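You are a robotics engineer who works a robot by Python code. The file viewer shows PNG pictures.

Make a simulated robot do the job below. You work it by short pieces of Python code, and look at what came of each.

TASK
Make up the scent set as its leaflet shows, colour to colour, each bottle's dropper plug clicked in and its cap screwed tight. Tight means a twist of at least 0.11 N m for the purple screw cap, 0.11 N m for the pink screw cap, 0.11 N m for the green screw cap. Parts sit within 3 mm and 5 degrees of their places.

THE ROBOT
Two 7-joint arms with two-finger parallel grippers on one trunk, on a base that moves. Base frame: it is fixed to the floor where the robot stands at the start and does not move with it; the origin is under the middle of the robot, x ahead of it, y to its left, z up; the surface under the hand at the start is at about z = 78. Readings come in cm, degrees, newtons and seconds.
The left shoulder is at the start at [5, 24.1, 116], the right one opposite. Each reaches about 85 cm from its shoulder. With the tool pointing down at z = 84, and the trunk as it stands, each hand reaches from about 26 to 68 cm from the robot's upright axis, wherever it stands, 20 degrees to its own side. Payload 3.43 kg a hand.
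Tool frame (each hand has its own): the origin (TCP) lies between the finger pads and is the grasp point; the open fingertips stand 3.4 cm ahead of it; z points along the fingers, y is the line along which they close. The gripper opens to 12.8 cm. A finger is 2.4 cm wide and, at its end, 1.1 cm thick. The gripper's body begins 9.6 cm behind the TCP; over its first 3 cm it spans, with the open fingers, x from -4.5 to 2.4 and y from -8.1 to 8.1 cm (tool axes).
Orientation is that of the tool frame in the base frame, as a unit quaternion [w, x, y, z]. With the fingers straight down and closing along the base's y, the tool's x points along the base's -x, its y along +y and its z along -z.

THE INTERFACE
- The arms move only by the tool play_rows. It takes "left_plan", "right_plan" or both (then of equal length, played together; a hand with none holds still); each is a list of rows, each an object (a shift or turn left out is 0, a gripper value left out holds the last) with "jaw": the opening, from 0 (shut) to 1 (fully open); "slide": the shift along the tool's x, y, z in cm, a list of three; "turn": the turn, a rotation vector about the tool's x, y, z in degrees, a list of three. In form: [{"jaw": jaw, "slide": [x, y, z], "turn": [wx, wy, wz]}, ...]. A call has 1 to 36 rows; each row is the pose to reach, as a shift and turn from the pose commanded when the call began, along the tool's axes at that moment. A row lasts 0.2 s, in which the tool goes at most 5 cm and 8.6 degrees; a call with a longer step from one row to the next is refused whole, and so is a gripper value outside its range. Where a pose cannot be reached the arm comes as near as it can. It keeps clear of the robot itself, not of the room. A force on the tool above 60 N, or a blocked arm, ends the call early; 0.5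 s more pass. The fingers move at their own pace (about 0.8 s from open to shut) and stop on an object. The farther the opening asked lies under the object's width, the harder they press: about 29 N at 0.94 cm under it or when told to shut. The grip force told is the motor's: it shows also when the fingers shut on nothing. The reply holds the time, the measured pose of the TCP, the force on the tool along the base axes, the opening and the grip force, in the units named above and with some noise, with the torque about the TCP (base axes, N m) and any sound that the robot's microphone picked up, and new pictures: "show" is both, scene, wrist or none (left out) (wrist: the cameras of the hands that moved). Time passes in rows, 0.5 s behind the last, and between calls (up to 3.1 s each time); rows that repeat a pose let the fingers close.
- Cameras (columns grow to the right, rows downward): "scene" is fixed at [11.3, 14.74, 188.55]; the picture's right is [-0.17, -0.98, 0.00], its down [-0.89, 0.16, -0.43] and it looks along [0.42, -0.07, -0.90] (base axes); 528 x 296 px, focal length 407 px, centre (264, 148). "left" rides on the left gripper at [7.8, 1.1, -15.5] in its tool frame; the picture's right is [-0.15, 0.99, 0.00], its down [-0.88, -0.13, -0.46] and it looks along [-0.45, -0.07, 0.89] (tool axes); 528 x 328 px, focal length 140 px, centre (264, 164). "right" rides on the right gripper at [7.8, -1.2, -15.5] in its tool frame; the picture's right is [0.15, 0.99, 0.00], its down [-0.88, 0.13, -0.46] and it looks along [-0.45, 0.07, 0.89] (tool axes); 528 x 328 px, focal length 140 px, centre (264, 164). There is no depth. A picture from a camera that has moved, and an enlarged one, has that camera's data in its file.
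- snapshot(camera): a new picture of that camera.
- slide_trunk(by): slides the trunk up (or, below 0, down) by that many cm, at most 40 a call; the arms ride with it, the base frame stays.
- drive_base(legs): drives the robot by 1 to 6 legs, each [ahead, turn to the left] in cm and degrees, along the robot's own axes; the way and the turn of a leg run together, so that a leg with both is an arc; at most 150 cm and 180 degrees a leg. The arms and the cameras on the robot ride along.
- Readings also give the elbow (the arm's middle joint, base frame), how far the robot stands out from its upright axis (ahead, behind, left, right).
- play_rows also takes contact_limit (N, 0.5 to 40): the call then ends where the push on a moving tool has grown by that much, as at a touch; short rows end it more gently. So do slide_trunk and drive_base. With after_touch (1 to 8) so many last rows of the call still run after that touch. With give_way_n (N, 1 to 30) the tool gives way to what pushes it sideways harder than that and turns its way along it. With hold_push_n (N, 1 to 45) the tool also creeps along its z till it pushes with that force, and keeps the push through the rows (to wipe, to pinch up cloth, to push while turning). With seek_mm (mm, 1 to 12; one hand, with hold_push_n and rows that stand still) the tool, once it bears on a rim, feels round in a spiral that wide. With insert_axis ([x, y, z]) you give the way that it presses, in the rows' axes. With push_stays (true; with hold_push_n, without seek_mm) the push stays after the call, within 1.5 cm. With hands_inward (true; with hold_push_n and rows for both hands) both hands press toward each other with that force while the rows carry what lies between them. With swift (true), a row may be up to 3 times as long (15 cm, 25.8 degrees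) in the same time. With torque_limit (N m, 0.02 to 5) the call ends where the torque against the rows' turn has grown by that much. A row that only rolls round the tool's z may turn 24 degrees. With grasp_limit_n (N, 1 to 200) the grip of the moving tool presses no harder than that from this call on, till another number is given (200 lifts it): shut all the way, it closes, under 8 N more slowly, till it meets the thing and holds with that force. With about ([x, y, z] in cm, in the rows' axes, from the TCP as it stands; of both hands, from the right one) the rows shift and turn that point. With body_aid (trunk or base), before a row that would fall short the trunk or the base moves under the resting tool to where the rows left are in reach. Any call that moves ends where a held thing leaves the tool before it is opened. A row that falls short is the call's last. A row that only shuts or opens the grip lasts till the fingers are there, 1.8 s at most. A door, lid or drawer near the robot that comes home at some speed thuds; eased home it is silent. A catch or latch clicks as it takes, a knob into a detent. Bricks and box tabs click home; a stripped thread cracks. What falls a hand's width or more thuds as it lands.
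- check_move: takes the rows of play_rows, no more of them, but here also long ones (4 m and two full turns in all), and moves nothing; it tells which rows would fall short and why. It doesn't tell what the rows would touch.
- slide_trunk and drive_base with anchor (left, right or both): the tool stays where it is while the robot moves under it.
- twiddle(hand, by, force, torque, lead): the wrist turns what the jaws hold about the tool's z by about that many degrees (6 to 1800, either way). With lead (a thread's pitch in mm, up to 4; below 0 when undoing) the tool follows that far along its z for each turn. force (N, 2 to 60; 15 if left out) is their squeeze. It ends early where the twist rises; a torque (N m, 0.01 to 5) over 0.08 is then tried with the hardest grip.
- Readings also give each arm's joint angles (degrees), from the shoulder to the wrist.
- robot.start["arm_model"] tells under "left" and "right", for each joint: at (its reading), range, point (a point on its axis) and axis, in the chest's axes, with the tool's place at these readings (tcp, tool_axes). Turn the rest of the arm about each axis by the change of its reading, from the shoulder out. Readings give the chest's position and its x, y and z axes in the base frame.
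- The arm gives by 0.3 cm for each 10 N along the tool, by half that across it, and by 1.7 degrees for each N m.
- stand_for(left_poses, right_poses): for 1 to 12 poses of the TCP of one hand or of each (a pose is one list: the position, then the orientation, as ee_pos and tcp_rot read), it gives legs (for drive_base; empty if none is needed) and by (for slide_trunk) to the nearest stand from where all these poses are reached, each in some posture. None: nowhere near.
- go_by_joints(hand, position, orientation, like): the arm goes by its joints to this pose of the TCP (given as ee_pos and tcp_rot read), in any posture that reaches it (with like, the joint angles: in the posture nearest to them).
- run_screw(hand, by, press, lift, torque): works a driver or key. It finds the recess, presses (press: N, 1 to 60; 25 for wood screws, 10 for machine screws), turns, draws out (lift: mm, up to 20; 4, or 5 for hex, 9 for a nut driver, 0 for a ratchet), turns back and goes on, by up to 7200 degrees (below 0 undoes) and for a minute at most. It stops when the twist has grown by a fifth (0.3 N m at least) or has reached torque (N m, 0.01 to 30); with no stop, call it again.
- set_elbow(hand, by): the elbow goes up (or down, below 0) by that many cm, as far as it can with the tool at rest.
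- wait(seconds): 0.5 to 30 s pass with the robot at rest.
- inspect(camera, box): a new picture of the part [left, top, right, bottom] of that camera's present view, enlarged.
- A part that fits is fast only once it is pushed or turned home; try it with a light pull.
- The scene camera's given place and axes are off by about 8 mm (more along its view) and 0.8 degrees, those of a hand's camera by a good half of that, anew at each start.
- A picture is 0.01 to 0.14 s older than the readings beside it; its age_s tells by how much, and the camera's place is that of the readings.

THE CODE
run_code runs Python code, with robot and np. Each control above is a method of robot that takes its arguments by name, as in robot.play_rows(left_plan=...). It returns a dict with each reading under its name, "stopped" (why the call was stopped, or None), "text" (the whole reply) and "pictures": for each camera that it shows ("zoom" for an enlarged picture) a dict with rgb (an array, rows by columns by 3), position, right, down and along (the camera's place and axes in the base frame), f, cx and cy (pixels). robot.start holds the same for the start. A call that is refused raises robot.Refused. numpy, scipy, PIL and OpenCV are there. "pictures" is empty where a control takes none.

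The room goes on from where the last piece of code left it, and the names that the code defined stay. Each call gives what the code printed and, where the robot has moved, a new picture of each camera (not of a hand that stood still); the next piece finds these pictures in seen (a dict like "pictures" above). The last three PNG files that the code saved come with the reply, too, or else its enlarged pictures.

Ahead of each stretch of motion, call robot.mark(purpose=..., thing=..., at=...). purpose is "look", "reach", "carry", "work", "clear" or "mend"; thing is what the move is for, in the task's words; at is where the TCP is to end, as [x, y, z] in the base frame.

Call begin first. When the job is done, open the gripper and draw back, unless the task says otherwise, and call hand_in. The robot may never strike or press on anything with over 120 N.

Request:
begin()

```text
The code runs in /workdir/runs/start0.
clock: 0.0
left_ee_pos: [39.45, 15.18, 83.31]
left_tcp_rot: [0.24, 0.0, 0.969, -0.061]
left_ft_force: [-0.4, -0.9, -0.8]
left_torque: [0.01, 0.0, -0.04]
left_grip_width: 12.78
left_grasp_force: 0.1
left_joint angles: [-0.1, 5.7, -16.9, 135.1, 3.6, -104.6, 20.2]
left_elbow: [6.65, 26.62, 85.17]
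right_ee_pos: [27.81, -12.45, 113.31]
right_tcp_rot: [0.0, -0.001, 1.0, 0.0]
right_ft_force: [0.0, 1.6, 0.2]
right_torque: [0.02, 0.0, -0.04]
right_grip_width: 12.81
right_grasp_force: 0.0
right_joint angles: [103.1, 31.9, -57.6, 122.2, -56.9, 115.2, -78.9]
right_elbow: [31.19, -39.22, 123.36]
trunk travel left (down, up): [-33.1, 7.0]
robot x, y, heading: [-0.19, 0.16, 0.3]
stands out: [42.3, 28.0, 32.4, 46.0]
chest position: [0.07, 0.06, 116.04]
chest axes: [[1.0, 0.0, 0.0], [0.0, 1.0, 0.0], [0.0, 0.0, 1.0]]
at 0 s; pictures: scene, right, left
```

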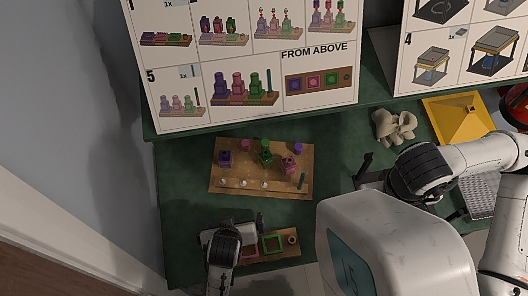

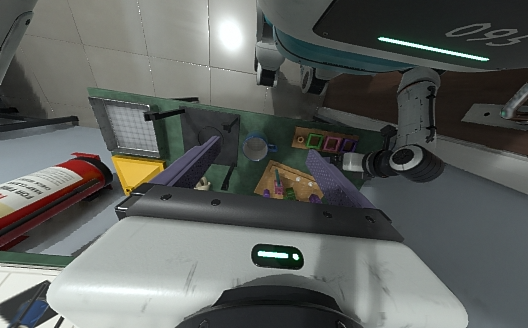

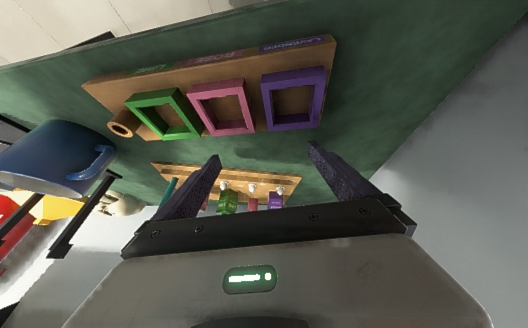

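```python
from PIL import Image
import json
def sv(p,name,s=1):
    im=Image.fromarray(np.asarray(p['rgb']).astype(np.uint8))
    if s!=1: im=im.resize((int(im.width*s),int(im.height*s)),Image.LANCZOS)
    im.save(name)
print(robot.start.keys())
print(robot.start['arm_model'])
a=robot.inspect(camera='scene',box=[120,0,370,140]); print(a['text']); print({k:v for k,v in a['pictures']['zoom'].items() if k!='rgb'}, a['pictures']['zoom']['rgb'].shape)
sv(a['pictures']['zoom'],'a.png')
b=robot.inspect(camera='scene',box=[200,125,325,205]); sv(b['pictures']['zoom'],'b.png')
c=robot.inspect(camera='scene',box=[190,205,315,285]); sv(c['pictures']['zoom'],'c.png')
```

```text
dict_keys(['stopped', 'text', 'clock', 'left_ee_pos', 'left_tcp_rot', 'left_ft_force', 'left_torque', 'left_grip_width', 'left_grasp_force', 'left_joint angles', 'left_elbow', 'right_ee_pos', 'right_tcp_rot', 'right_ft_force', 'right_torque', 'right_grip_width', 'right_grasp_force', 'right_joint angles', 'right_elbow', 'trunk travel left (down, up)', 'robot x, y, heading', 'stands out', 'chest position', 'chest axes', 'pictures', 'arm_model'])
{'left': {'at': [-0.14, 5.71, -16.89, 135.09, 3.59, -104.59, 20.16], 'range': [[-66.0, 170.0], [-23.0, 147.0], [-147.0, 147.0], [2.0, 144.0], [-164.0, 164.0], [-115.0, 115.0], [-172.0, 172.0]], 'point': [[5.0, 17.67, 0.0], [5.0, 24.11, 0.0], [4.98, 25.04, -9.25], [6.84, 26.62, -30.91], [14.69, 23.72, -25.81], [28.51, 18.11, -11.88], [31.06, 17.46, -16.71]], 'axis': [[0.0, -1.0, 0.0], [1.0, 0.0, -0.0025], [0.0025, -0.0995, 0.995], [-0.2908, -0.9521, -0.0944], [-0.6773, 0.2746, -0.6826], [-0.3326, -0.9418, -0.0488], [-0.4645, 0.1185, 0.8776]], 'slides': [False, False, False, False, False, False, False], 'tcp': [39.47, 15.32, -32.59], 'tool_axes': [[-0.8851, -0.0294, -0.4645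], [0.0293, 0.9925, -0.1185], [0.4645, -0.1185, -0.8776]]}, 'right': {'at': [103.11, 31.92, -57.61, 122.16, -56.89, 115.16, -78.89], 'range': [[-66.0, 170.0], [-23.0, 147.0], [-147.0, 147.0], [2.0, 144.0], [-164.0, 164.0], [-115.0, 115.0], [-172.0, 172.0]], 'point': [[5.0, -17.68, 0.0], [5.0, -24.12, 0.0], [12.69, -29.03, 1.79], [31.25, -39.07, 7.21], [31.31, -30.68, 12.28], [27.75, -12.56, 20.95], [27.75, -12.56, 15.45]], 'axis': [[0.0, -1.0, 0.0], [0.2268, 0.0, -0.9739], [0.8266, -0.5288, 0.1925], [-0.4674, -0.4546, 0.7582], [-0.1746, 0.8882, 0.4249], [-0.9812, -0.1929, 0.0], [0.0, -0.0002, -1.0]], 'slides': [False, False, False, False, False, False, False], 'tcp': [27.75, -12.56, -2.65], 'tool_axes': [[-1.0, -0.0002, 0.0], [-0.0002, 1.0, -0.0002], [0.0, -0.0002, -1.0]]}}
2.11 times; it has an f, cx and cy of its own
{'position': array([ 11.3 ,  14.74, 188.55]), 'right': array([-0.174 , -0.9847,  0.    ]), 'down': array([-0.8897,  0.1572, -0.4287]), 'along': array([ 0.4221, -0.0746, -0.9035]), 'f': 858.8, 'cx': 304.1, 'cy': 312.6, 'age_s': 0.028} (296, 528, 3)
at 0 s; pictures: a.png, b.png, c.png
```

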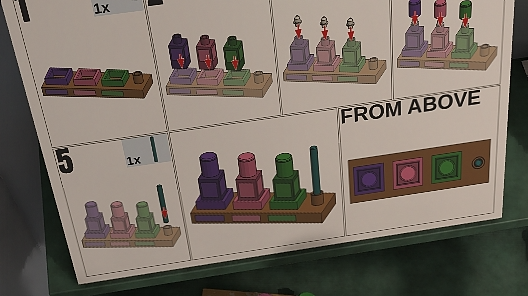

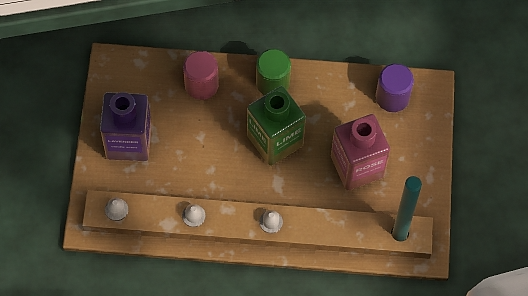

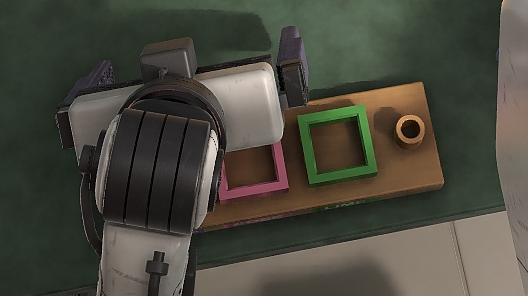

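```python
def insp(cam,box,name,s=2):
    r=robot.inspect(camera=cam,box=box); p=r['pictures']['zoom']; sv(p,name,s); return p
p1=insp('scene',[125,0,255,70],'a.png')
p2=insp('scene',[240,0,370,70],'b.png')
p3=insp('scene',[140,55,290,130],'c.png')
```

```text
at 0 s; pictures: a.png, b.png, c.png
```

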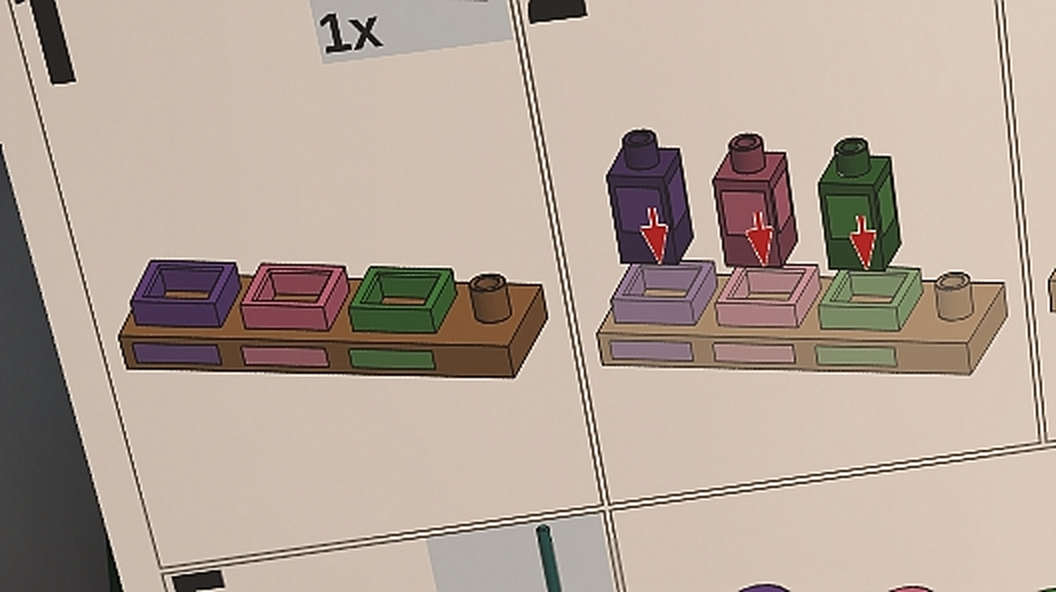

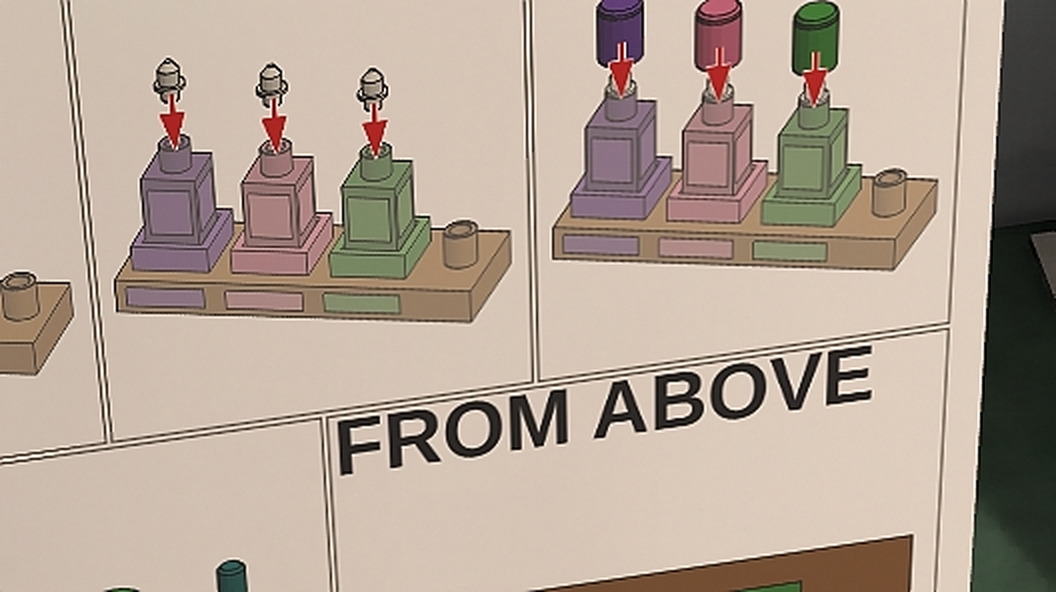

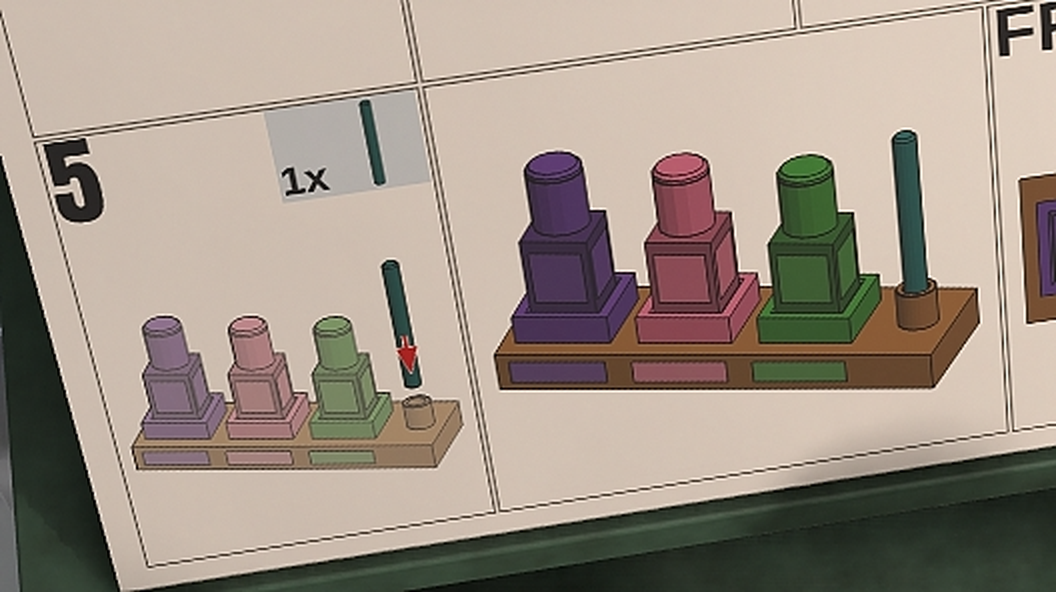

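```python
q1=insp('scene',[205,132,293,182],'a.png')
q2=insp('scene',[240,132,328,182],'b.png')
q3=insp('scene',[215,160,315,210],'c.png')
```

```text
at 0 s; pictures: a.png, b.png, c.png
```

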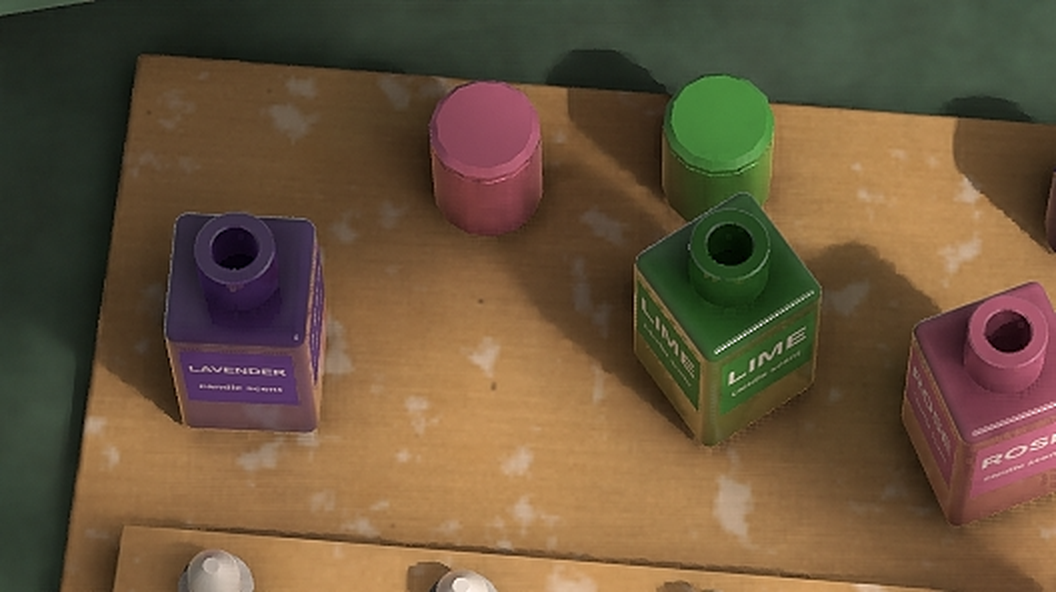

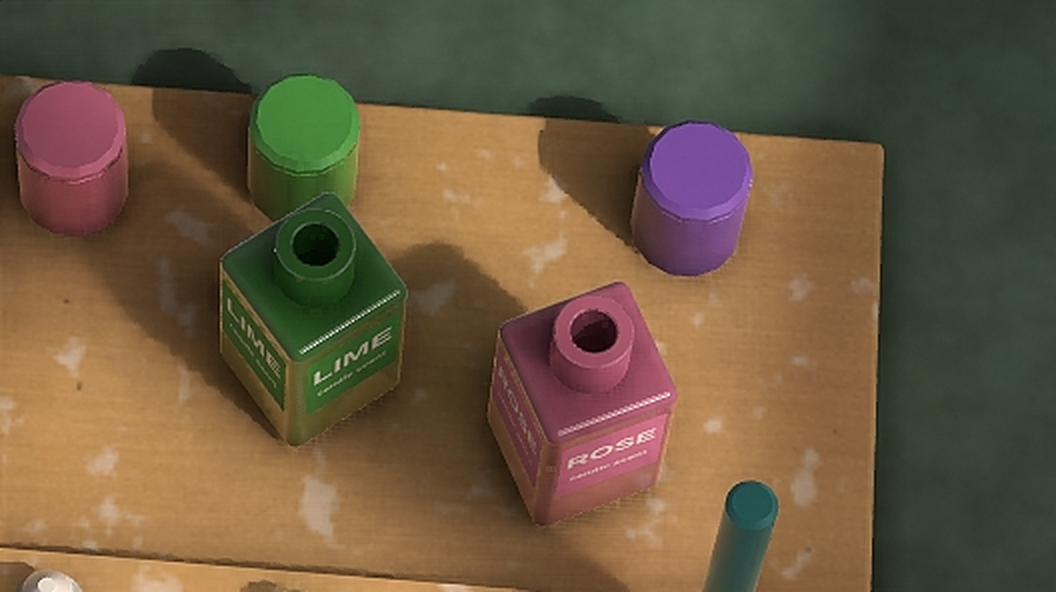

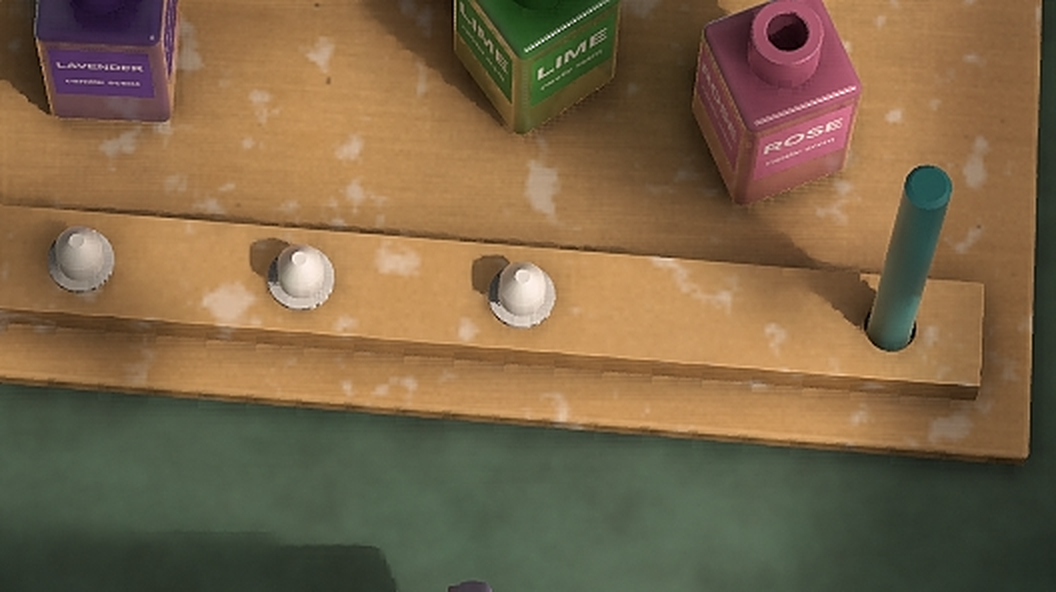

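```python
l1=insp('left',[140,140,320,230],'a.png')
l2=insp('left',[70,20,350,160],'b.png')
r1=insp('right',[240,115,380,205],'c.png')
```

```text
at 0 s; pictures: a.png, b.png, c.png
```

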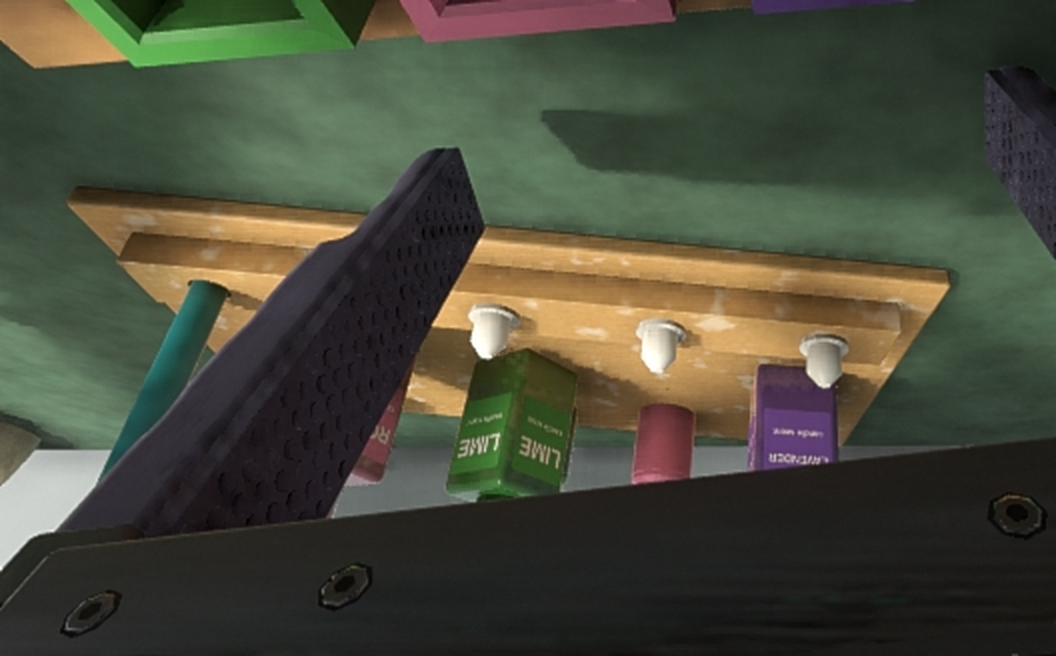

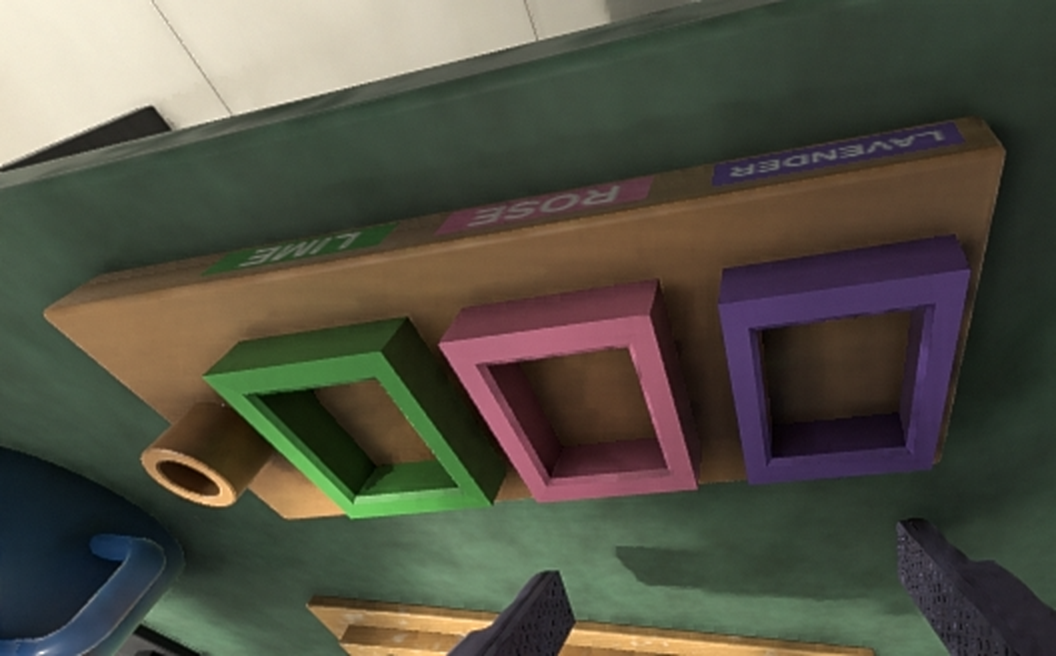

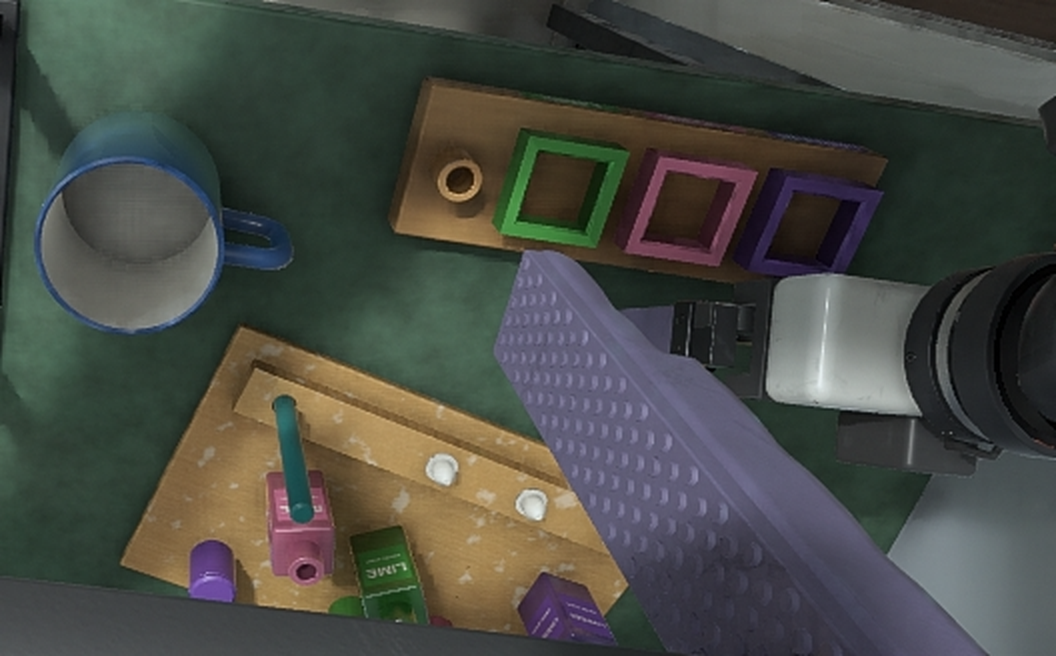

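```python
from scipy.spatial.transform import Rotation as Rot
from scipy.optimize import least_squares
import cv2
np.set_printoptions(precision=3,suppress=True,linewidth=150)
def q2R(q): return Rot.from_quat([q[1],q[2],q[3],q[0]]).as_matrix()
def R2q(R):
    x=Rot.from_matrix(R).as_quat(); return [x[3],x[0],x[1],x[2]]
def meta(p): return {k:v for k,v in p.items() if k!='rgb'}
def ray(p,u,v):
    d=np.array(p['right'])*(u-p['cx'])/p['f']+np.array(p['down'])*(v-p['cy'])/p['f']+np.array(p['along'])
    return np.array(p['position'],float),d/np.linalg.norm(d)
def onz(p,u,v,z):
    o,d=ray(p,u,v); return o+d*(z-o[2])/d[2]
def tri(obs):
    A=np.zeros((3,3));b=np.zeros(3);rs=[]
    for p,u,v in obs:
        o,d=ray(p,u,v);M=np.eye(3)-np.outer(d,d);A+=M;b+=M@o;rs.append((o,M))
    x=np.linalg.solve(A,b);return x,[round(float(np.linalg.norm(M@(x-o))),2) for o,M in rs]
for p in (l1,l2,r1,q1,q2,q3): print(meta(p),p['rgb'].shape)
print(meta(robot.start['pictures']['left']))
f1=insp('left',[170,140,258,195],'a.png')
f2=insp('left',[280,130,368,185],'b.png')
s1=insp('scene',[228,220,316,270],'c.png')
print(meta(f1),meta(f2),meta(s1))
```

```text
{'position': array([25.41, 18.08, 93.51]), 'right': array([ 0.16 ,  0.986, -0.049]), 'down': array([ 0.563, -0.05 ,  0.825]), 'along': array([ 0.811, -0.159, -0.563]), 'f': 409.8, 'cx': 363.7, 'cy': 102.4, 'age_s': 0.04} (328, 528, 3)
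{'position': array([25.41, 18.08, 93.51]), 'right': array([ 0.16 ,  0.986, -0.049]), 'down': array([ 0.563, -0.05 ,  0.825]), 'along': array([ 0.811, -0.159, -0.563]), 'f': 263.5, 'cx': 365.8, 'cy': 303.5, 'age_s': 0.04} (328, 528, 3)
{'position': array([ 20.2 , -13.6 , 128.85]), 'right': array([-0.147,  0.989, -0.001]), 'down': array([0.881, 0.131, 0.455]), 'along': array([ 0.45 ,  0.067, -0.89 ]), 'f': 509.2, 'cx': 96.4, 'cy': 178.6, 'age_s': 0.036} (328, 528, 3)
{'position': array([ 11.3 ,  14.74, 188.55]), 'right': array([-0.174, -0.985,  0.   ]), 'down': array([-0.89 ,  0.157, -0.429]), 'along': array([ 0.422, -0.075, -0.903]), 'f': 2407.2, 'cx': 352.8, 'cy': 94.7, 'age_s': 0.028} (296, 528, 3)
{'position': array([ 11.3 ,  14.74, 188.55]), 'right': array([-0.174, -0.985,  0.   ]), 'down': array([-0.89 ,  0.157, -0.429]), 'along': array([ 0.422, -0.075, -0.903]), 'f': 2407.2, 'cx': 145.6, 'cy': 94.7, 'age_s': 0.028} (296, 528, 3)
{'position': array([ 11.3 ,  14.74, 188.55]), 'right': array([-0.174, -0.985,  0.   ]), 'down': array([-0.89 ,  0.157, -0.429]), 'along': array([ 0.422, -0.075, -0.903]), 'f': 2147.0, 'cx': 258.7, 'cy': -47.4, 'age_s': 0.028} (296, 528, 3)
{'position': array([25.41, 18.08, 93.51]), 'right': array([ 0.16 ,  0.986, -0.049]), 'down': array([ 0.563, -0.05 ,  0.825]), 'along': array([ 0.811, -0.159, -0.563]), 'f': 139.7, 'cx': 264.0, 'cy': 164.0, 'age_s': 0.04}
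{'position': array([25.41, 18.08, 93.51]), 'right': array([ 0.16 ,  0.986, -0.049]), 'down': array([ 0.563, -0.05 ,  0.825]), 'along': array([ 0.811, -0.159, -0.563]), 'f': 833.2, 'cx': 562.2, 'cy': 143.1, 'age_s': 0.04} {'position': array([25.41, 18.08, 93.51]), 'right': array([ 0.16 ,  0.986, -0.049]), 'down': array([ 0.563, -0.05 ,  0.825]), 'along': array([ 0.811, -0.159, -0.563]), 'f': 833.2, 'cx': -93.8, 'cy': 202.8, 'age_s': 0.04} {'position': array([ 11.3 ,  14.74, 188.55]), 'right': array([-0.174, -0.985,  0.   ]), 'down': array([-0.89 ,  0.157, -0.429]), 'along': array([ 0.422, -0.075, -0.903]), 'f': 2407.2, 'cx': 216.6, 'cy': -426.2, 'age_s': 0.028}
at 0 s; pictures: a.png, b.png, c.png
```

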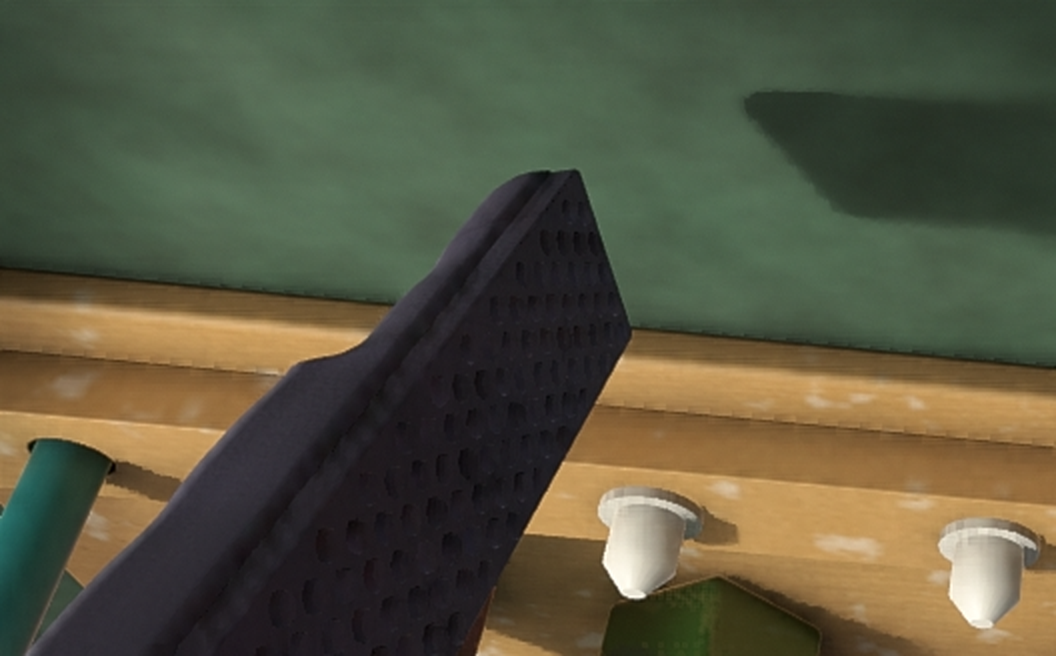

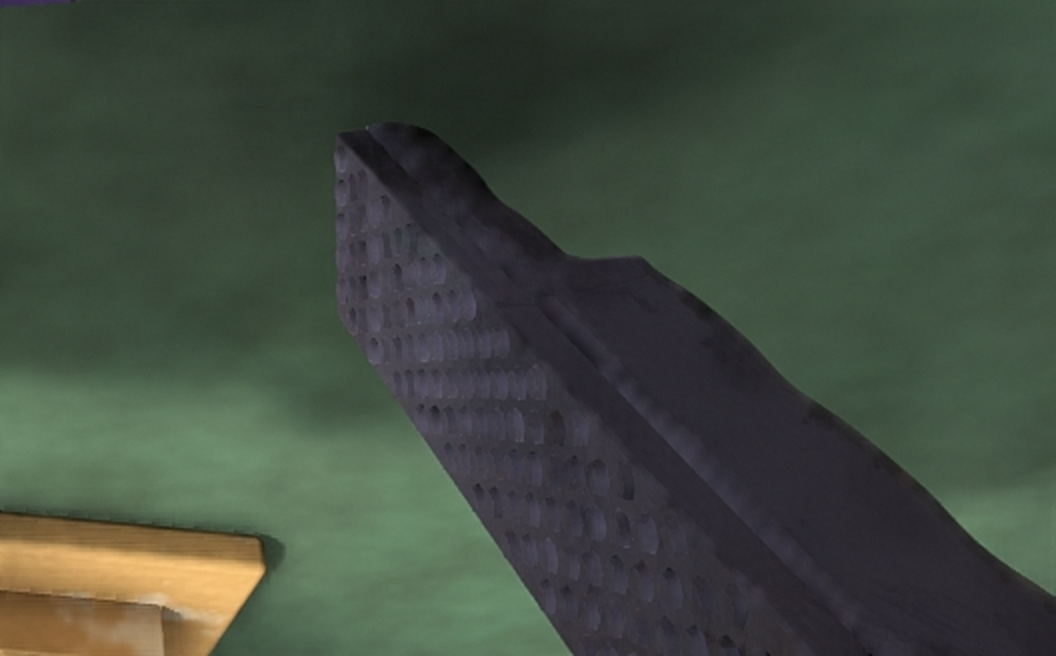

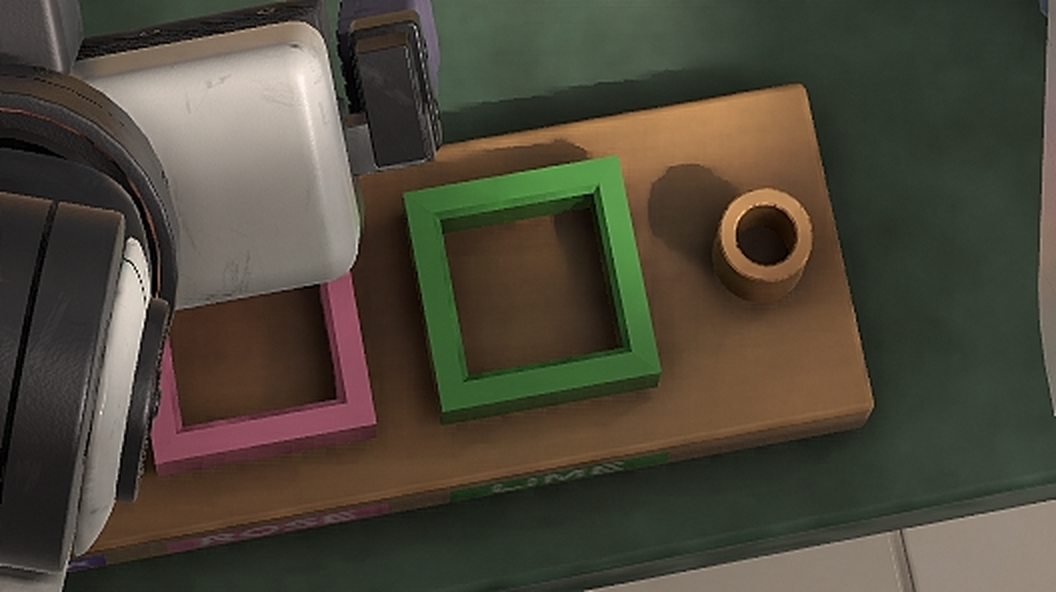

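```python
def proj(p,X):
    d=np.array(X)-np.array(p['position']); z=d@np.array(p['along'])
    return np.array([p['cx']+p['f']*(d@np.array(p['right']))/z, p['cy']+p['f']*(d@np.array(p['down']))/z])
S=robot.start
P0=np.array(S['left_ee_pos']);R0=q2R(S['left_tcp_rot'])
print(S['left_ee_pos'],S['left_tcp_rot'])
for sx in (1.2,-1.2):
    print(2*proj(f1,P0+R0@[sx,-6.4,3.4]),2*proj(f2,P0+R0@[sx,6.4,3.4]))
print('cam in tool',R0.T@(f1['position']-P0),R0.T@f1['right'],R0.T@f1['down'],R0.T@f1['along'])
OBS=[]  # (cam, shot, pic, name, u, v) ; u,v in the 2x picture
def ob(cam,shot,p,s=2,**kw):
    for k,(u,v) in kw.items(): OBS.append((cam,shot,meta(p),k,u/s,v/s))
ob('scene',0,s1,gFL=(403,192),gFR=(617,155),gNR=(661,373),gNL=(442,412),tube=(766,233),rFR=(803,84),rNR=(874,406),pNR=(376,424),pNL=(157,462))
ob('left',0,l2,gFL=(493,503),gFR=(351,518),gNR=(204,377),gNL=(381,351),tube=(188,476),rFR=(288,519),rNR=(45,314),pNR=(440,342),pNL=(650,311),pFL=(697,489),pFR=(538,501),vNR=(719,303),vNL=(970,268),vFL=(932,469),vFR=(749,484),rNL=(1005,150))
ob('right',0,r1,gFL=(597,247),gFR=(499,235),gNR=(529,136),gNL=(630,150),tube=(459,180),rFR=(393,232),rNR=(432,86),pNR=(657,154),pNL=(758,169),pFL=(720,265),pFR=(624,251),vNR=(785,174),vNL=(884,189))
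ob('scene',0,q3,plug1=(76,239),plug2=(298,257),plug3=(523,275),stickTop=(928,187),stickBot=(891,329),bNR=(1030,456))
ob('left',0,l1,plug1=(826,386),plug2=(658,372),plug3=(486,357),stickBot=(209,289),bNR=(68,202),bNL=(948,283))
ob('right',0,r1,plug2=(534,511),plug3=(443,476),stickTop=(301,513),stickBot=(284,405),bFR=(121,565),pinkNeck=(307,571),bNR=(240,329))
ob('scene',0,q2,bFR=(884,145),pinkNeck=(594,330))
names=sorted(set(o[3] for o in OBS))
for n in names:
    o=[(x[2],x[4],x[5]) for x in OBS if x[3]==n]
    if len(o)>1: print(n,*tri(o))
```

```text
[39.45, 15.18, 83.31] [0.24, 0.0, 0.969, -0.061]
[586.308 112.078] [324.626  81.616]
[640.608 283.815] [326.304 268.395]
cam in tool [  7.595   1.262 -15.821] [-0.147  0.989  0.001] [-0.88  -0.131 -0.456] [-0.451 -0.068  0.89 ]
bFR [ 64.532 -11.344  72.725] [0.82, 0.82]
bNR [43.52 -6.45 79.35] [1.67, 0.63, 1.22]
gFL [35.356  9.544 82.172] [1.62, 0.85, 1.0]
gFR [35.34   4.715 82.315] [1.62, 0.75, 1.13]
gNL [30.502  9.547 82.272] [1.59, 0.78, 1.1]
gNR [30.502  4.75  82.33 ] [1.54, 0.66, 1.19]
pFL [35.08  14.828 82.466] [0.29, 0.29]
pFR [35.152  9.985 82.286] [0.29, 0.29]
pNL [30.706 15.83  81.597] [1.56, 1.03, 0.81]
pNR [30.553 10.942 82.077] [1.64, 0.85, 1.09]
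pinkNeck [56.877 -1.048 81.097] [0.46, 0.46]
plug1 [53.162 17.857 82.422] [1.29, 1.29]
plug2 [51.665 11.657 81.675] [1.83, 1.05, 1.22]
plug3 [49.948  5.908 81.842] [1.83, 0.93, 1.27]
rFR [36.56   0.091 80.666] [1.65, 0.66, 1.24]
rNR [29.255  0.159 80.715] [1.52, 0.57, 1.23]
stickBot [47.199 -3.451 80.58 ] [1.75, 0.74, 1.21]
stickTop [50.258 -3.143 84.911] [0.4, 0.4]
tube [32.869  1.936 82.859] [1.58, 0.66, 1.2]
vNL [30.3   21.082 82.394] [0.31, 0.31]
vNR [30.408 16.305 82.047] [0.32, 0.32]
at 0 s; pictures: none, as the robot has not moved
```

```python
for i in range(3):
    r=robot.snapshot(camera='left'); print(r.keys(), r['text'], meta(r['pictures']['left']))
r=robot.check_move(left_plan=[{'slide':[0,0,-5]}]); print(r)
```

```text
dict_keys(['stopped', 'text', 'taken', 'pictures']) taken {'position': array([25.41, 18.08, 93.51]), 'right': array([ 0.16 ,  0.986, -0.049]), 'down': array([ 0.563, -0.05 ,  0.825]), 'along': array([ 0.811, -0.159, -0.563]), 'f': 139.7, 'cx': 264.0, 'cy': 164.0, 'age_s': 0.04}
dict_keys(['stopped', 'text', 'taken', 'pictures']) taken {'position': array([25.41, 18.08, 93.51]), 'right': array([ 0.16 ,  0.986, -0.049]), 'down': array([ 0.563, -0.05 ,  0.825]), 'along': array([ 0.811, -0.159, -0.563]), 'f': 139.7, 'cx': 264.0, 'cy': 164.0, 'age_s': 0.04}
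dict_keys(['stopped', 'text', 'taken', 'pictures']) taken {'position': array([25.41, 18.08, 93.51]), 'right': array([ 0.16 ,  0.986, -0.049]), 'down': array([ 0.563, -0.05 ,  0.825]), 'along': array([ 0.811, -0.159, -0.563]), 'f': 139.7, 'cx': 264.0, 'cy': 164.0, 'age_s': 0.04}
{'stopped': None, 'text': 'every row is in reach', 'every row is in reach': '', 'pictures': {}}
at 0 s; pictures: scene
```

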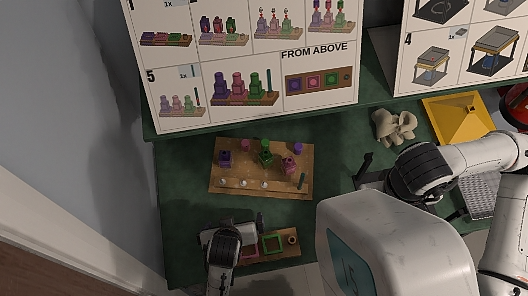

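```python
w1=insp('scene',[0,140,280,296],'a.png')
w2=insp('right',[290,50,528,200],'b.png')
sv(robot.start['pictures']['left'],'c.png',2)
```

```text
at 0 s; pictures: a.png, b.png, c.png
```

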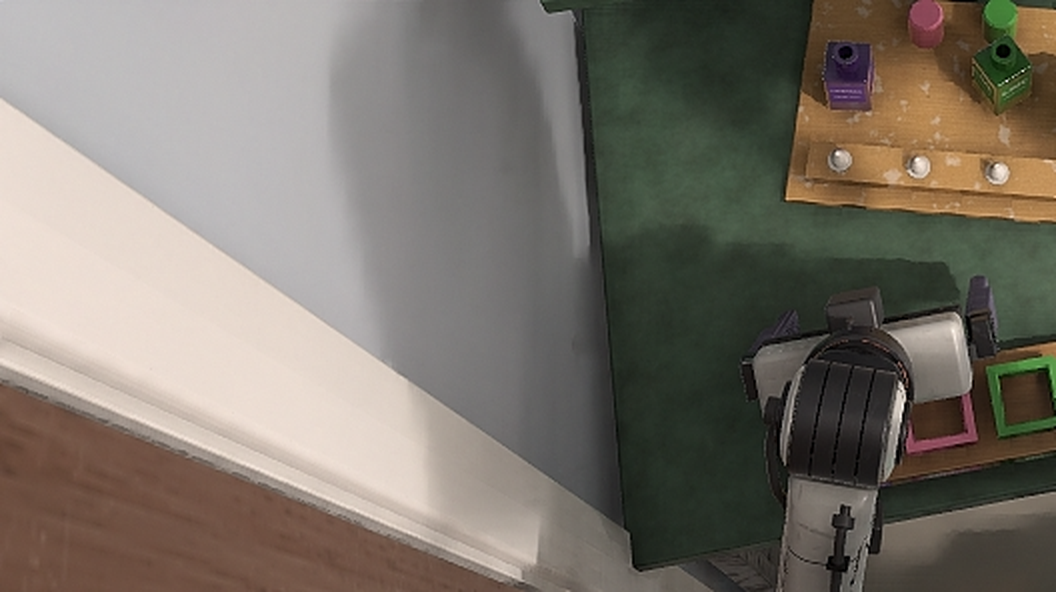

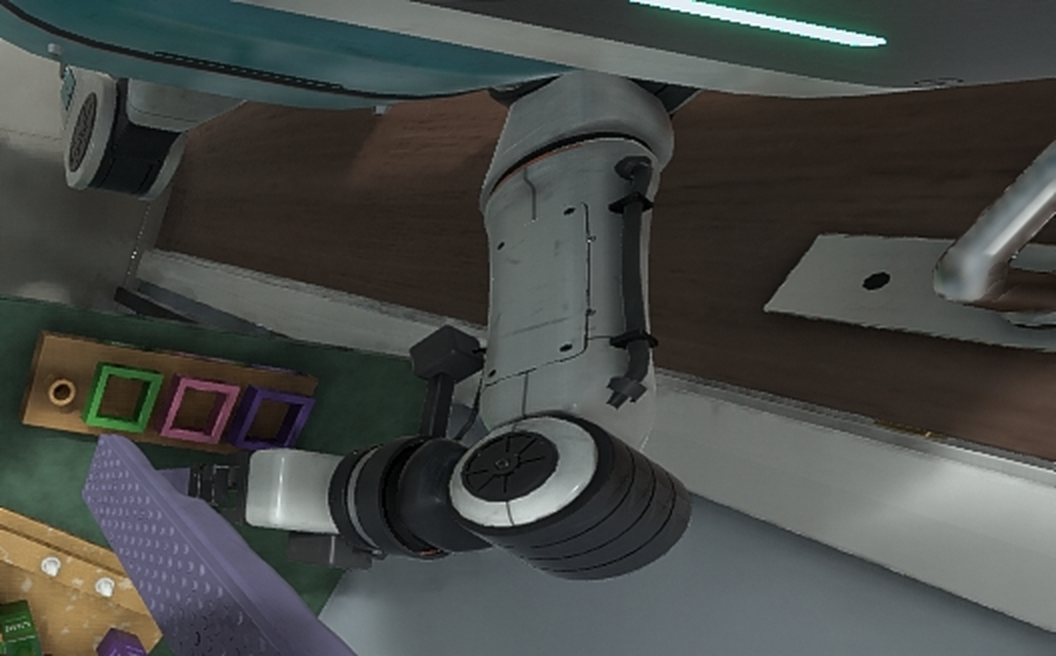

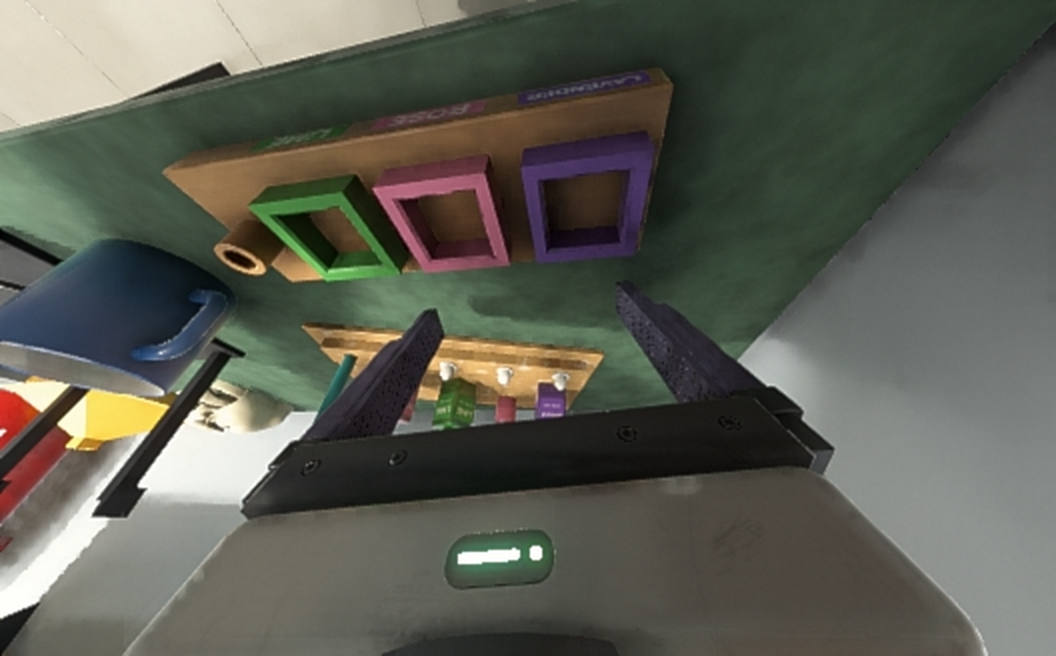

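```python
for uv in [(190,132),(150,248),(135,275)]: print('door bottom',onz(w2,uv[0]/2,uv[1]/2,0))
for uv in [(634,570),(585,15),(590,262),(575,12)]: print('table',onz(w1,uv[0]/2,uv[1]/2,78))
for uv in [(668,567),(705,590)]: print('floor',onz(w1,uv[0]/2,uv[1]/2,0))
def ony(p,u,v,y):
    o,d=ray(p,u,v); return o+d*(y-o[1])/d[1]
for y in (40,45,50,55,60):
    print(y,'frame edge scene',ony(w1,0,50,y),ony(w1,315,267,y),'right',ony(w2,347,249,y),ony(w2,527,315,y))
    print('   handle',ony(w2,970/2,275/2,y),'key',ony(w2,877/2,280/2,y))
pl=robot.start['pictures']['left']
for uv in [(1056,25),(742,355)]: print('table L',onz(pl,uv[0]/2,uv[1]/2,78))
```

```text
door bottom [ 3.794 36.767  0.   ]
door bottom [23.634 36.044  0.   ]
door bottom [28.884 34.737  0.   ]
table [27.258 37.045 78.   ]
table [70.325 37.769 78.   ]
table [49.67  38.651 78.   ]
table [70.734 38.543 78.   ]
floor [38.16  48.848  0.   ]
floor [34.873 44.831  0.   ]
40 frame edge scene [ 33.254  40.    147.794] [32.017 40.    63.895] right [30.446 40.    93.436] [ 30.082  40.    107.153]
   handle [16.213 40.    96.419] key [16.833 40.    93.514]
45 frame edge scene [ 37.6    45.    139.727] [36.118 45.    39.22 ] right [31.402 45.    90.132] [ 31.003  45.    105.129]
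   handle [15.841 45.    93.394] key [16.519 45.    90.218]
50 frame edge scene [ 41.945  50.    131.659] [40.219 50.    14.546] right [32.358 50.    86.829] [ 31.925  50.    103.105]
   handle [15.469 50.    90.368] key [16.205 50.    86.922]
55 frame edge scene [ 46.291  55.    123.592] [ 44.319  55.    -10.128] right [33.313 55.    83.525] [ 32.847  55.    101.081]
   handle [15.097 55.    87.343] key [15.891 55.    83.626]
60 frame edge scene [ 50.636  60.    115.525] [ 48.42   60.    -34.803] right [34.269 60.    80.222] [33.769 60.    99.057]
   handle [14.725 60.    84.318] key [15.577 60.    80.329]
table L [30.441 35.672 78.   ]
table L [54.844 35.687 78.   ]
at 0 s; pictures: none, as the robot has not moved
```

```python
g1=insp('right',[170,120,258,175],'a.png')
g2=insp('right',[285,120,373,175],'b.png')
g3=insp('right',[248,155,336,210],'c.png')
PR0=np.array(S['right_ee_pos']);RR0=q2R(S['right_tcp_rot'])
for sx in (1.2,-1.2):
    print(2*proj(g1,PR0+RR0@[sx,-6.4,3.4]),2*proj(g2,PR0+RR0@[sx,6.4,3.4]))
print(robot.start['pictures']['right']['position'].tolist(),robot.start['pictures']['right']['along'].tolist())
```

```text
[597.876 211.648] [290.471 361.214]
[597.265 400.158] [235.987 534.727]
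[20.2, -13.6, 128.85] [0.4499, 0.0665, -0.8905]
at 0 s; pictures: a.png, b.png, c.png
```

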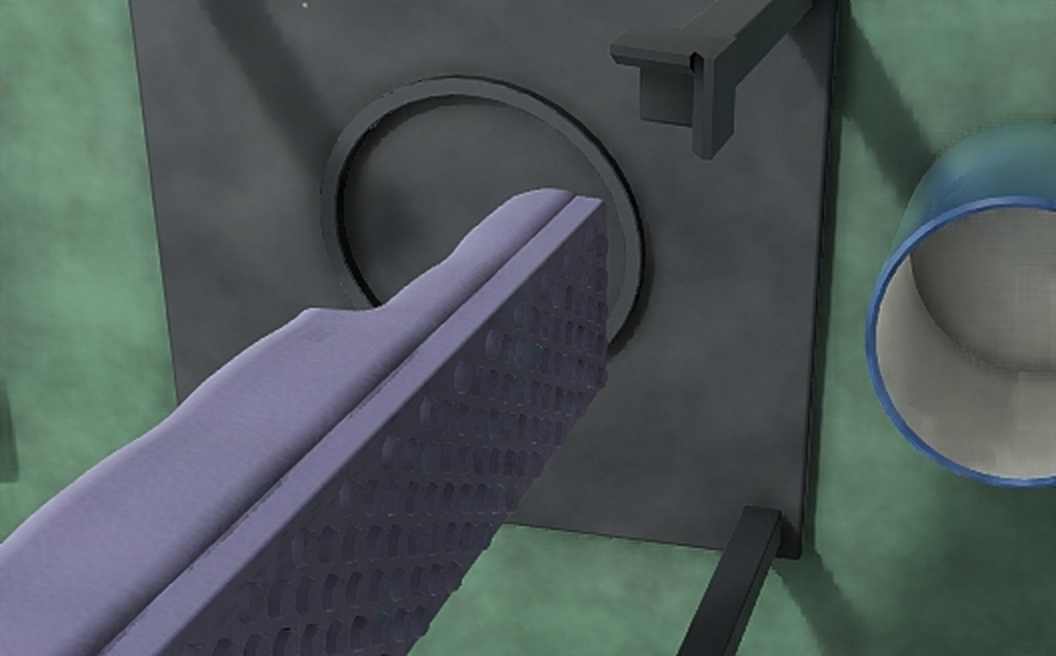

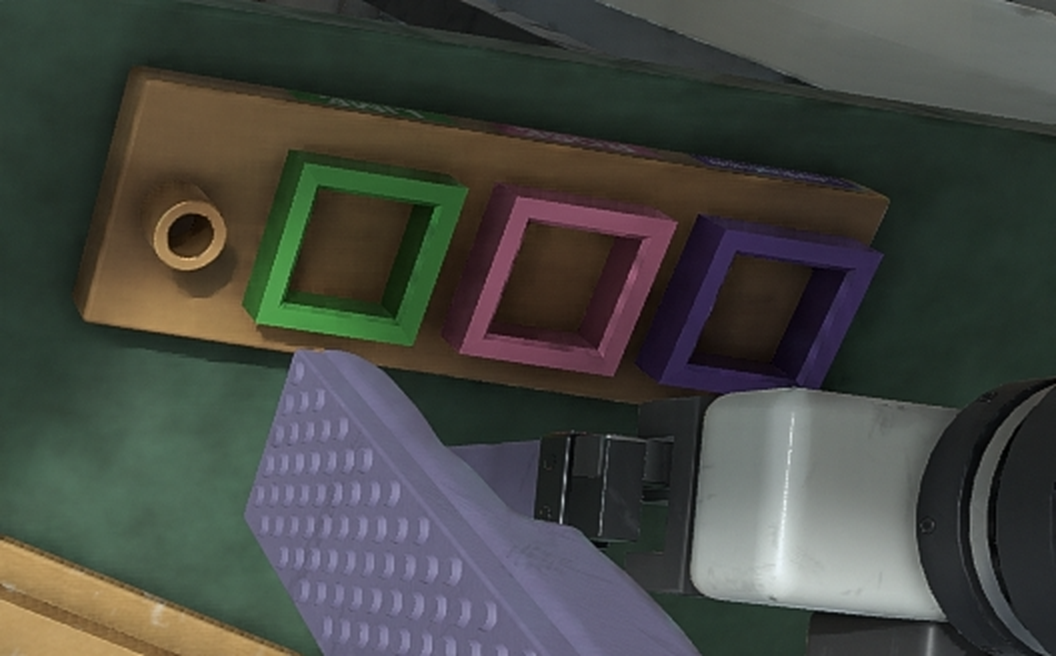

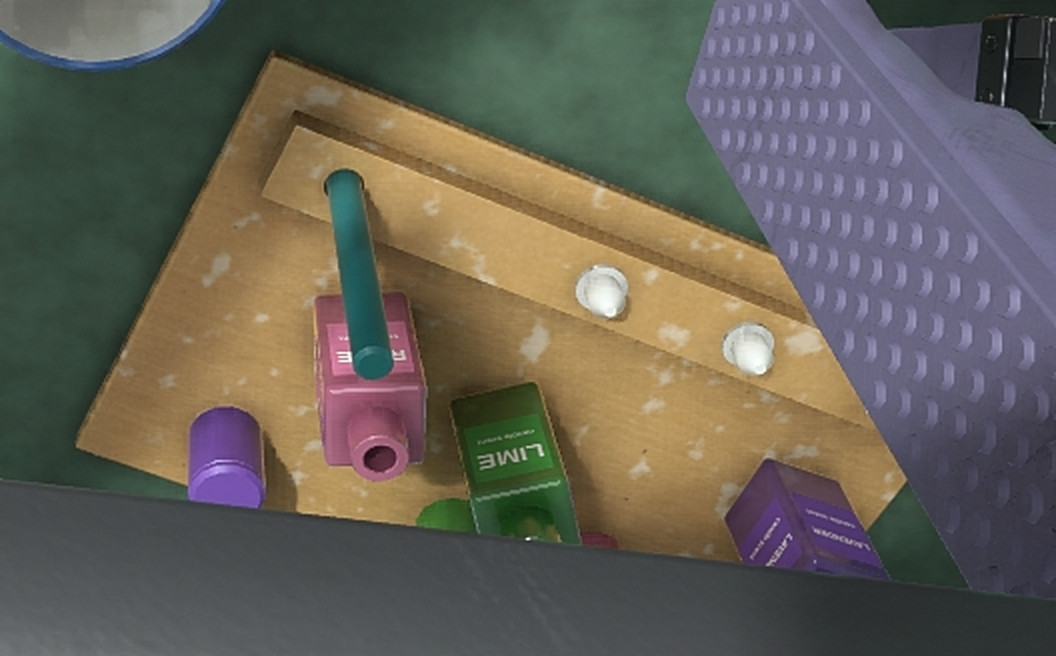

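```python
h1=insp('right',[230,10,400,130],'a.png')
h2=insp('right',[420,70,528,140],'b.png')
sv(robot.start['pictures']['right'],'c.png',2)
```

```text
at 0 s; pictures: a.png, b.png, c.png
```

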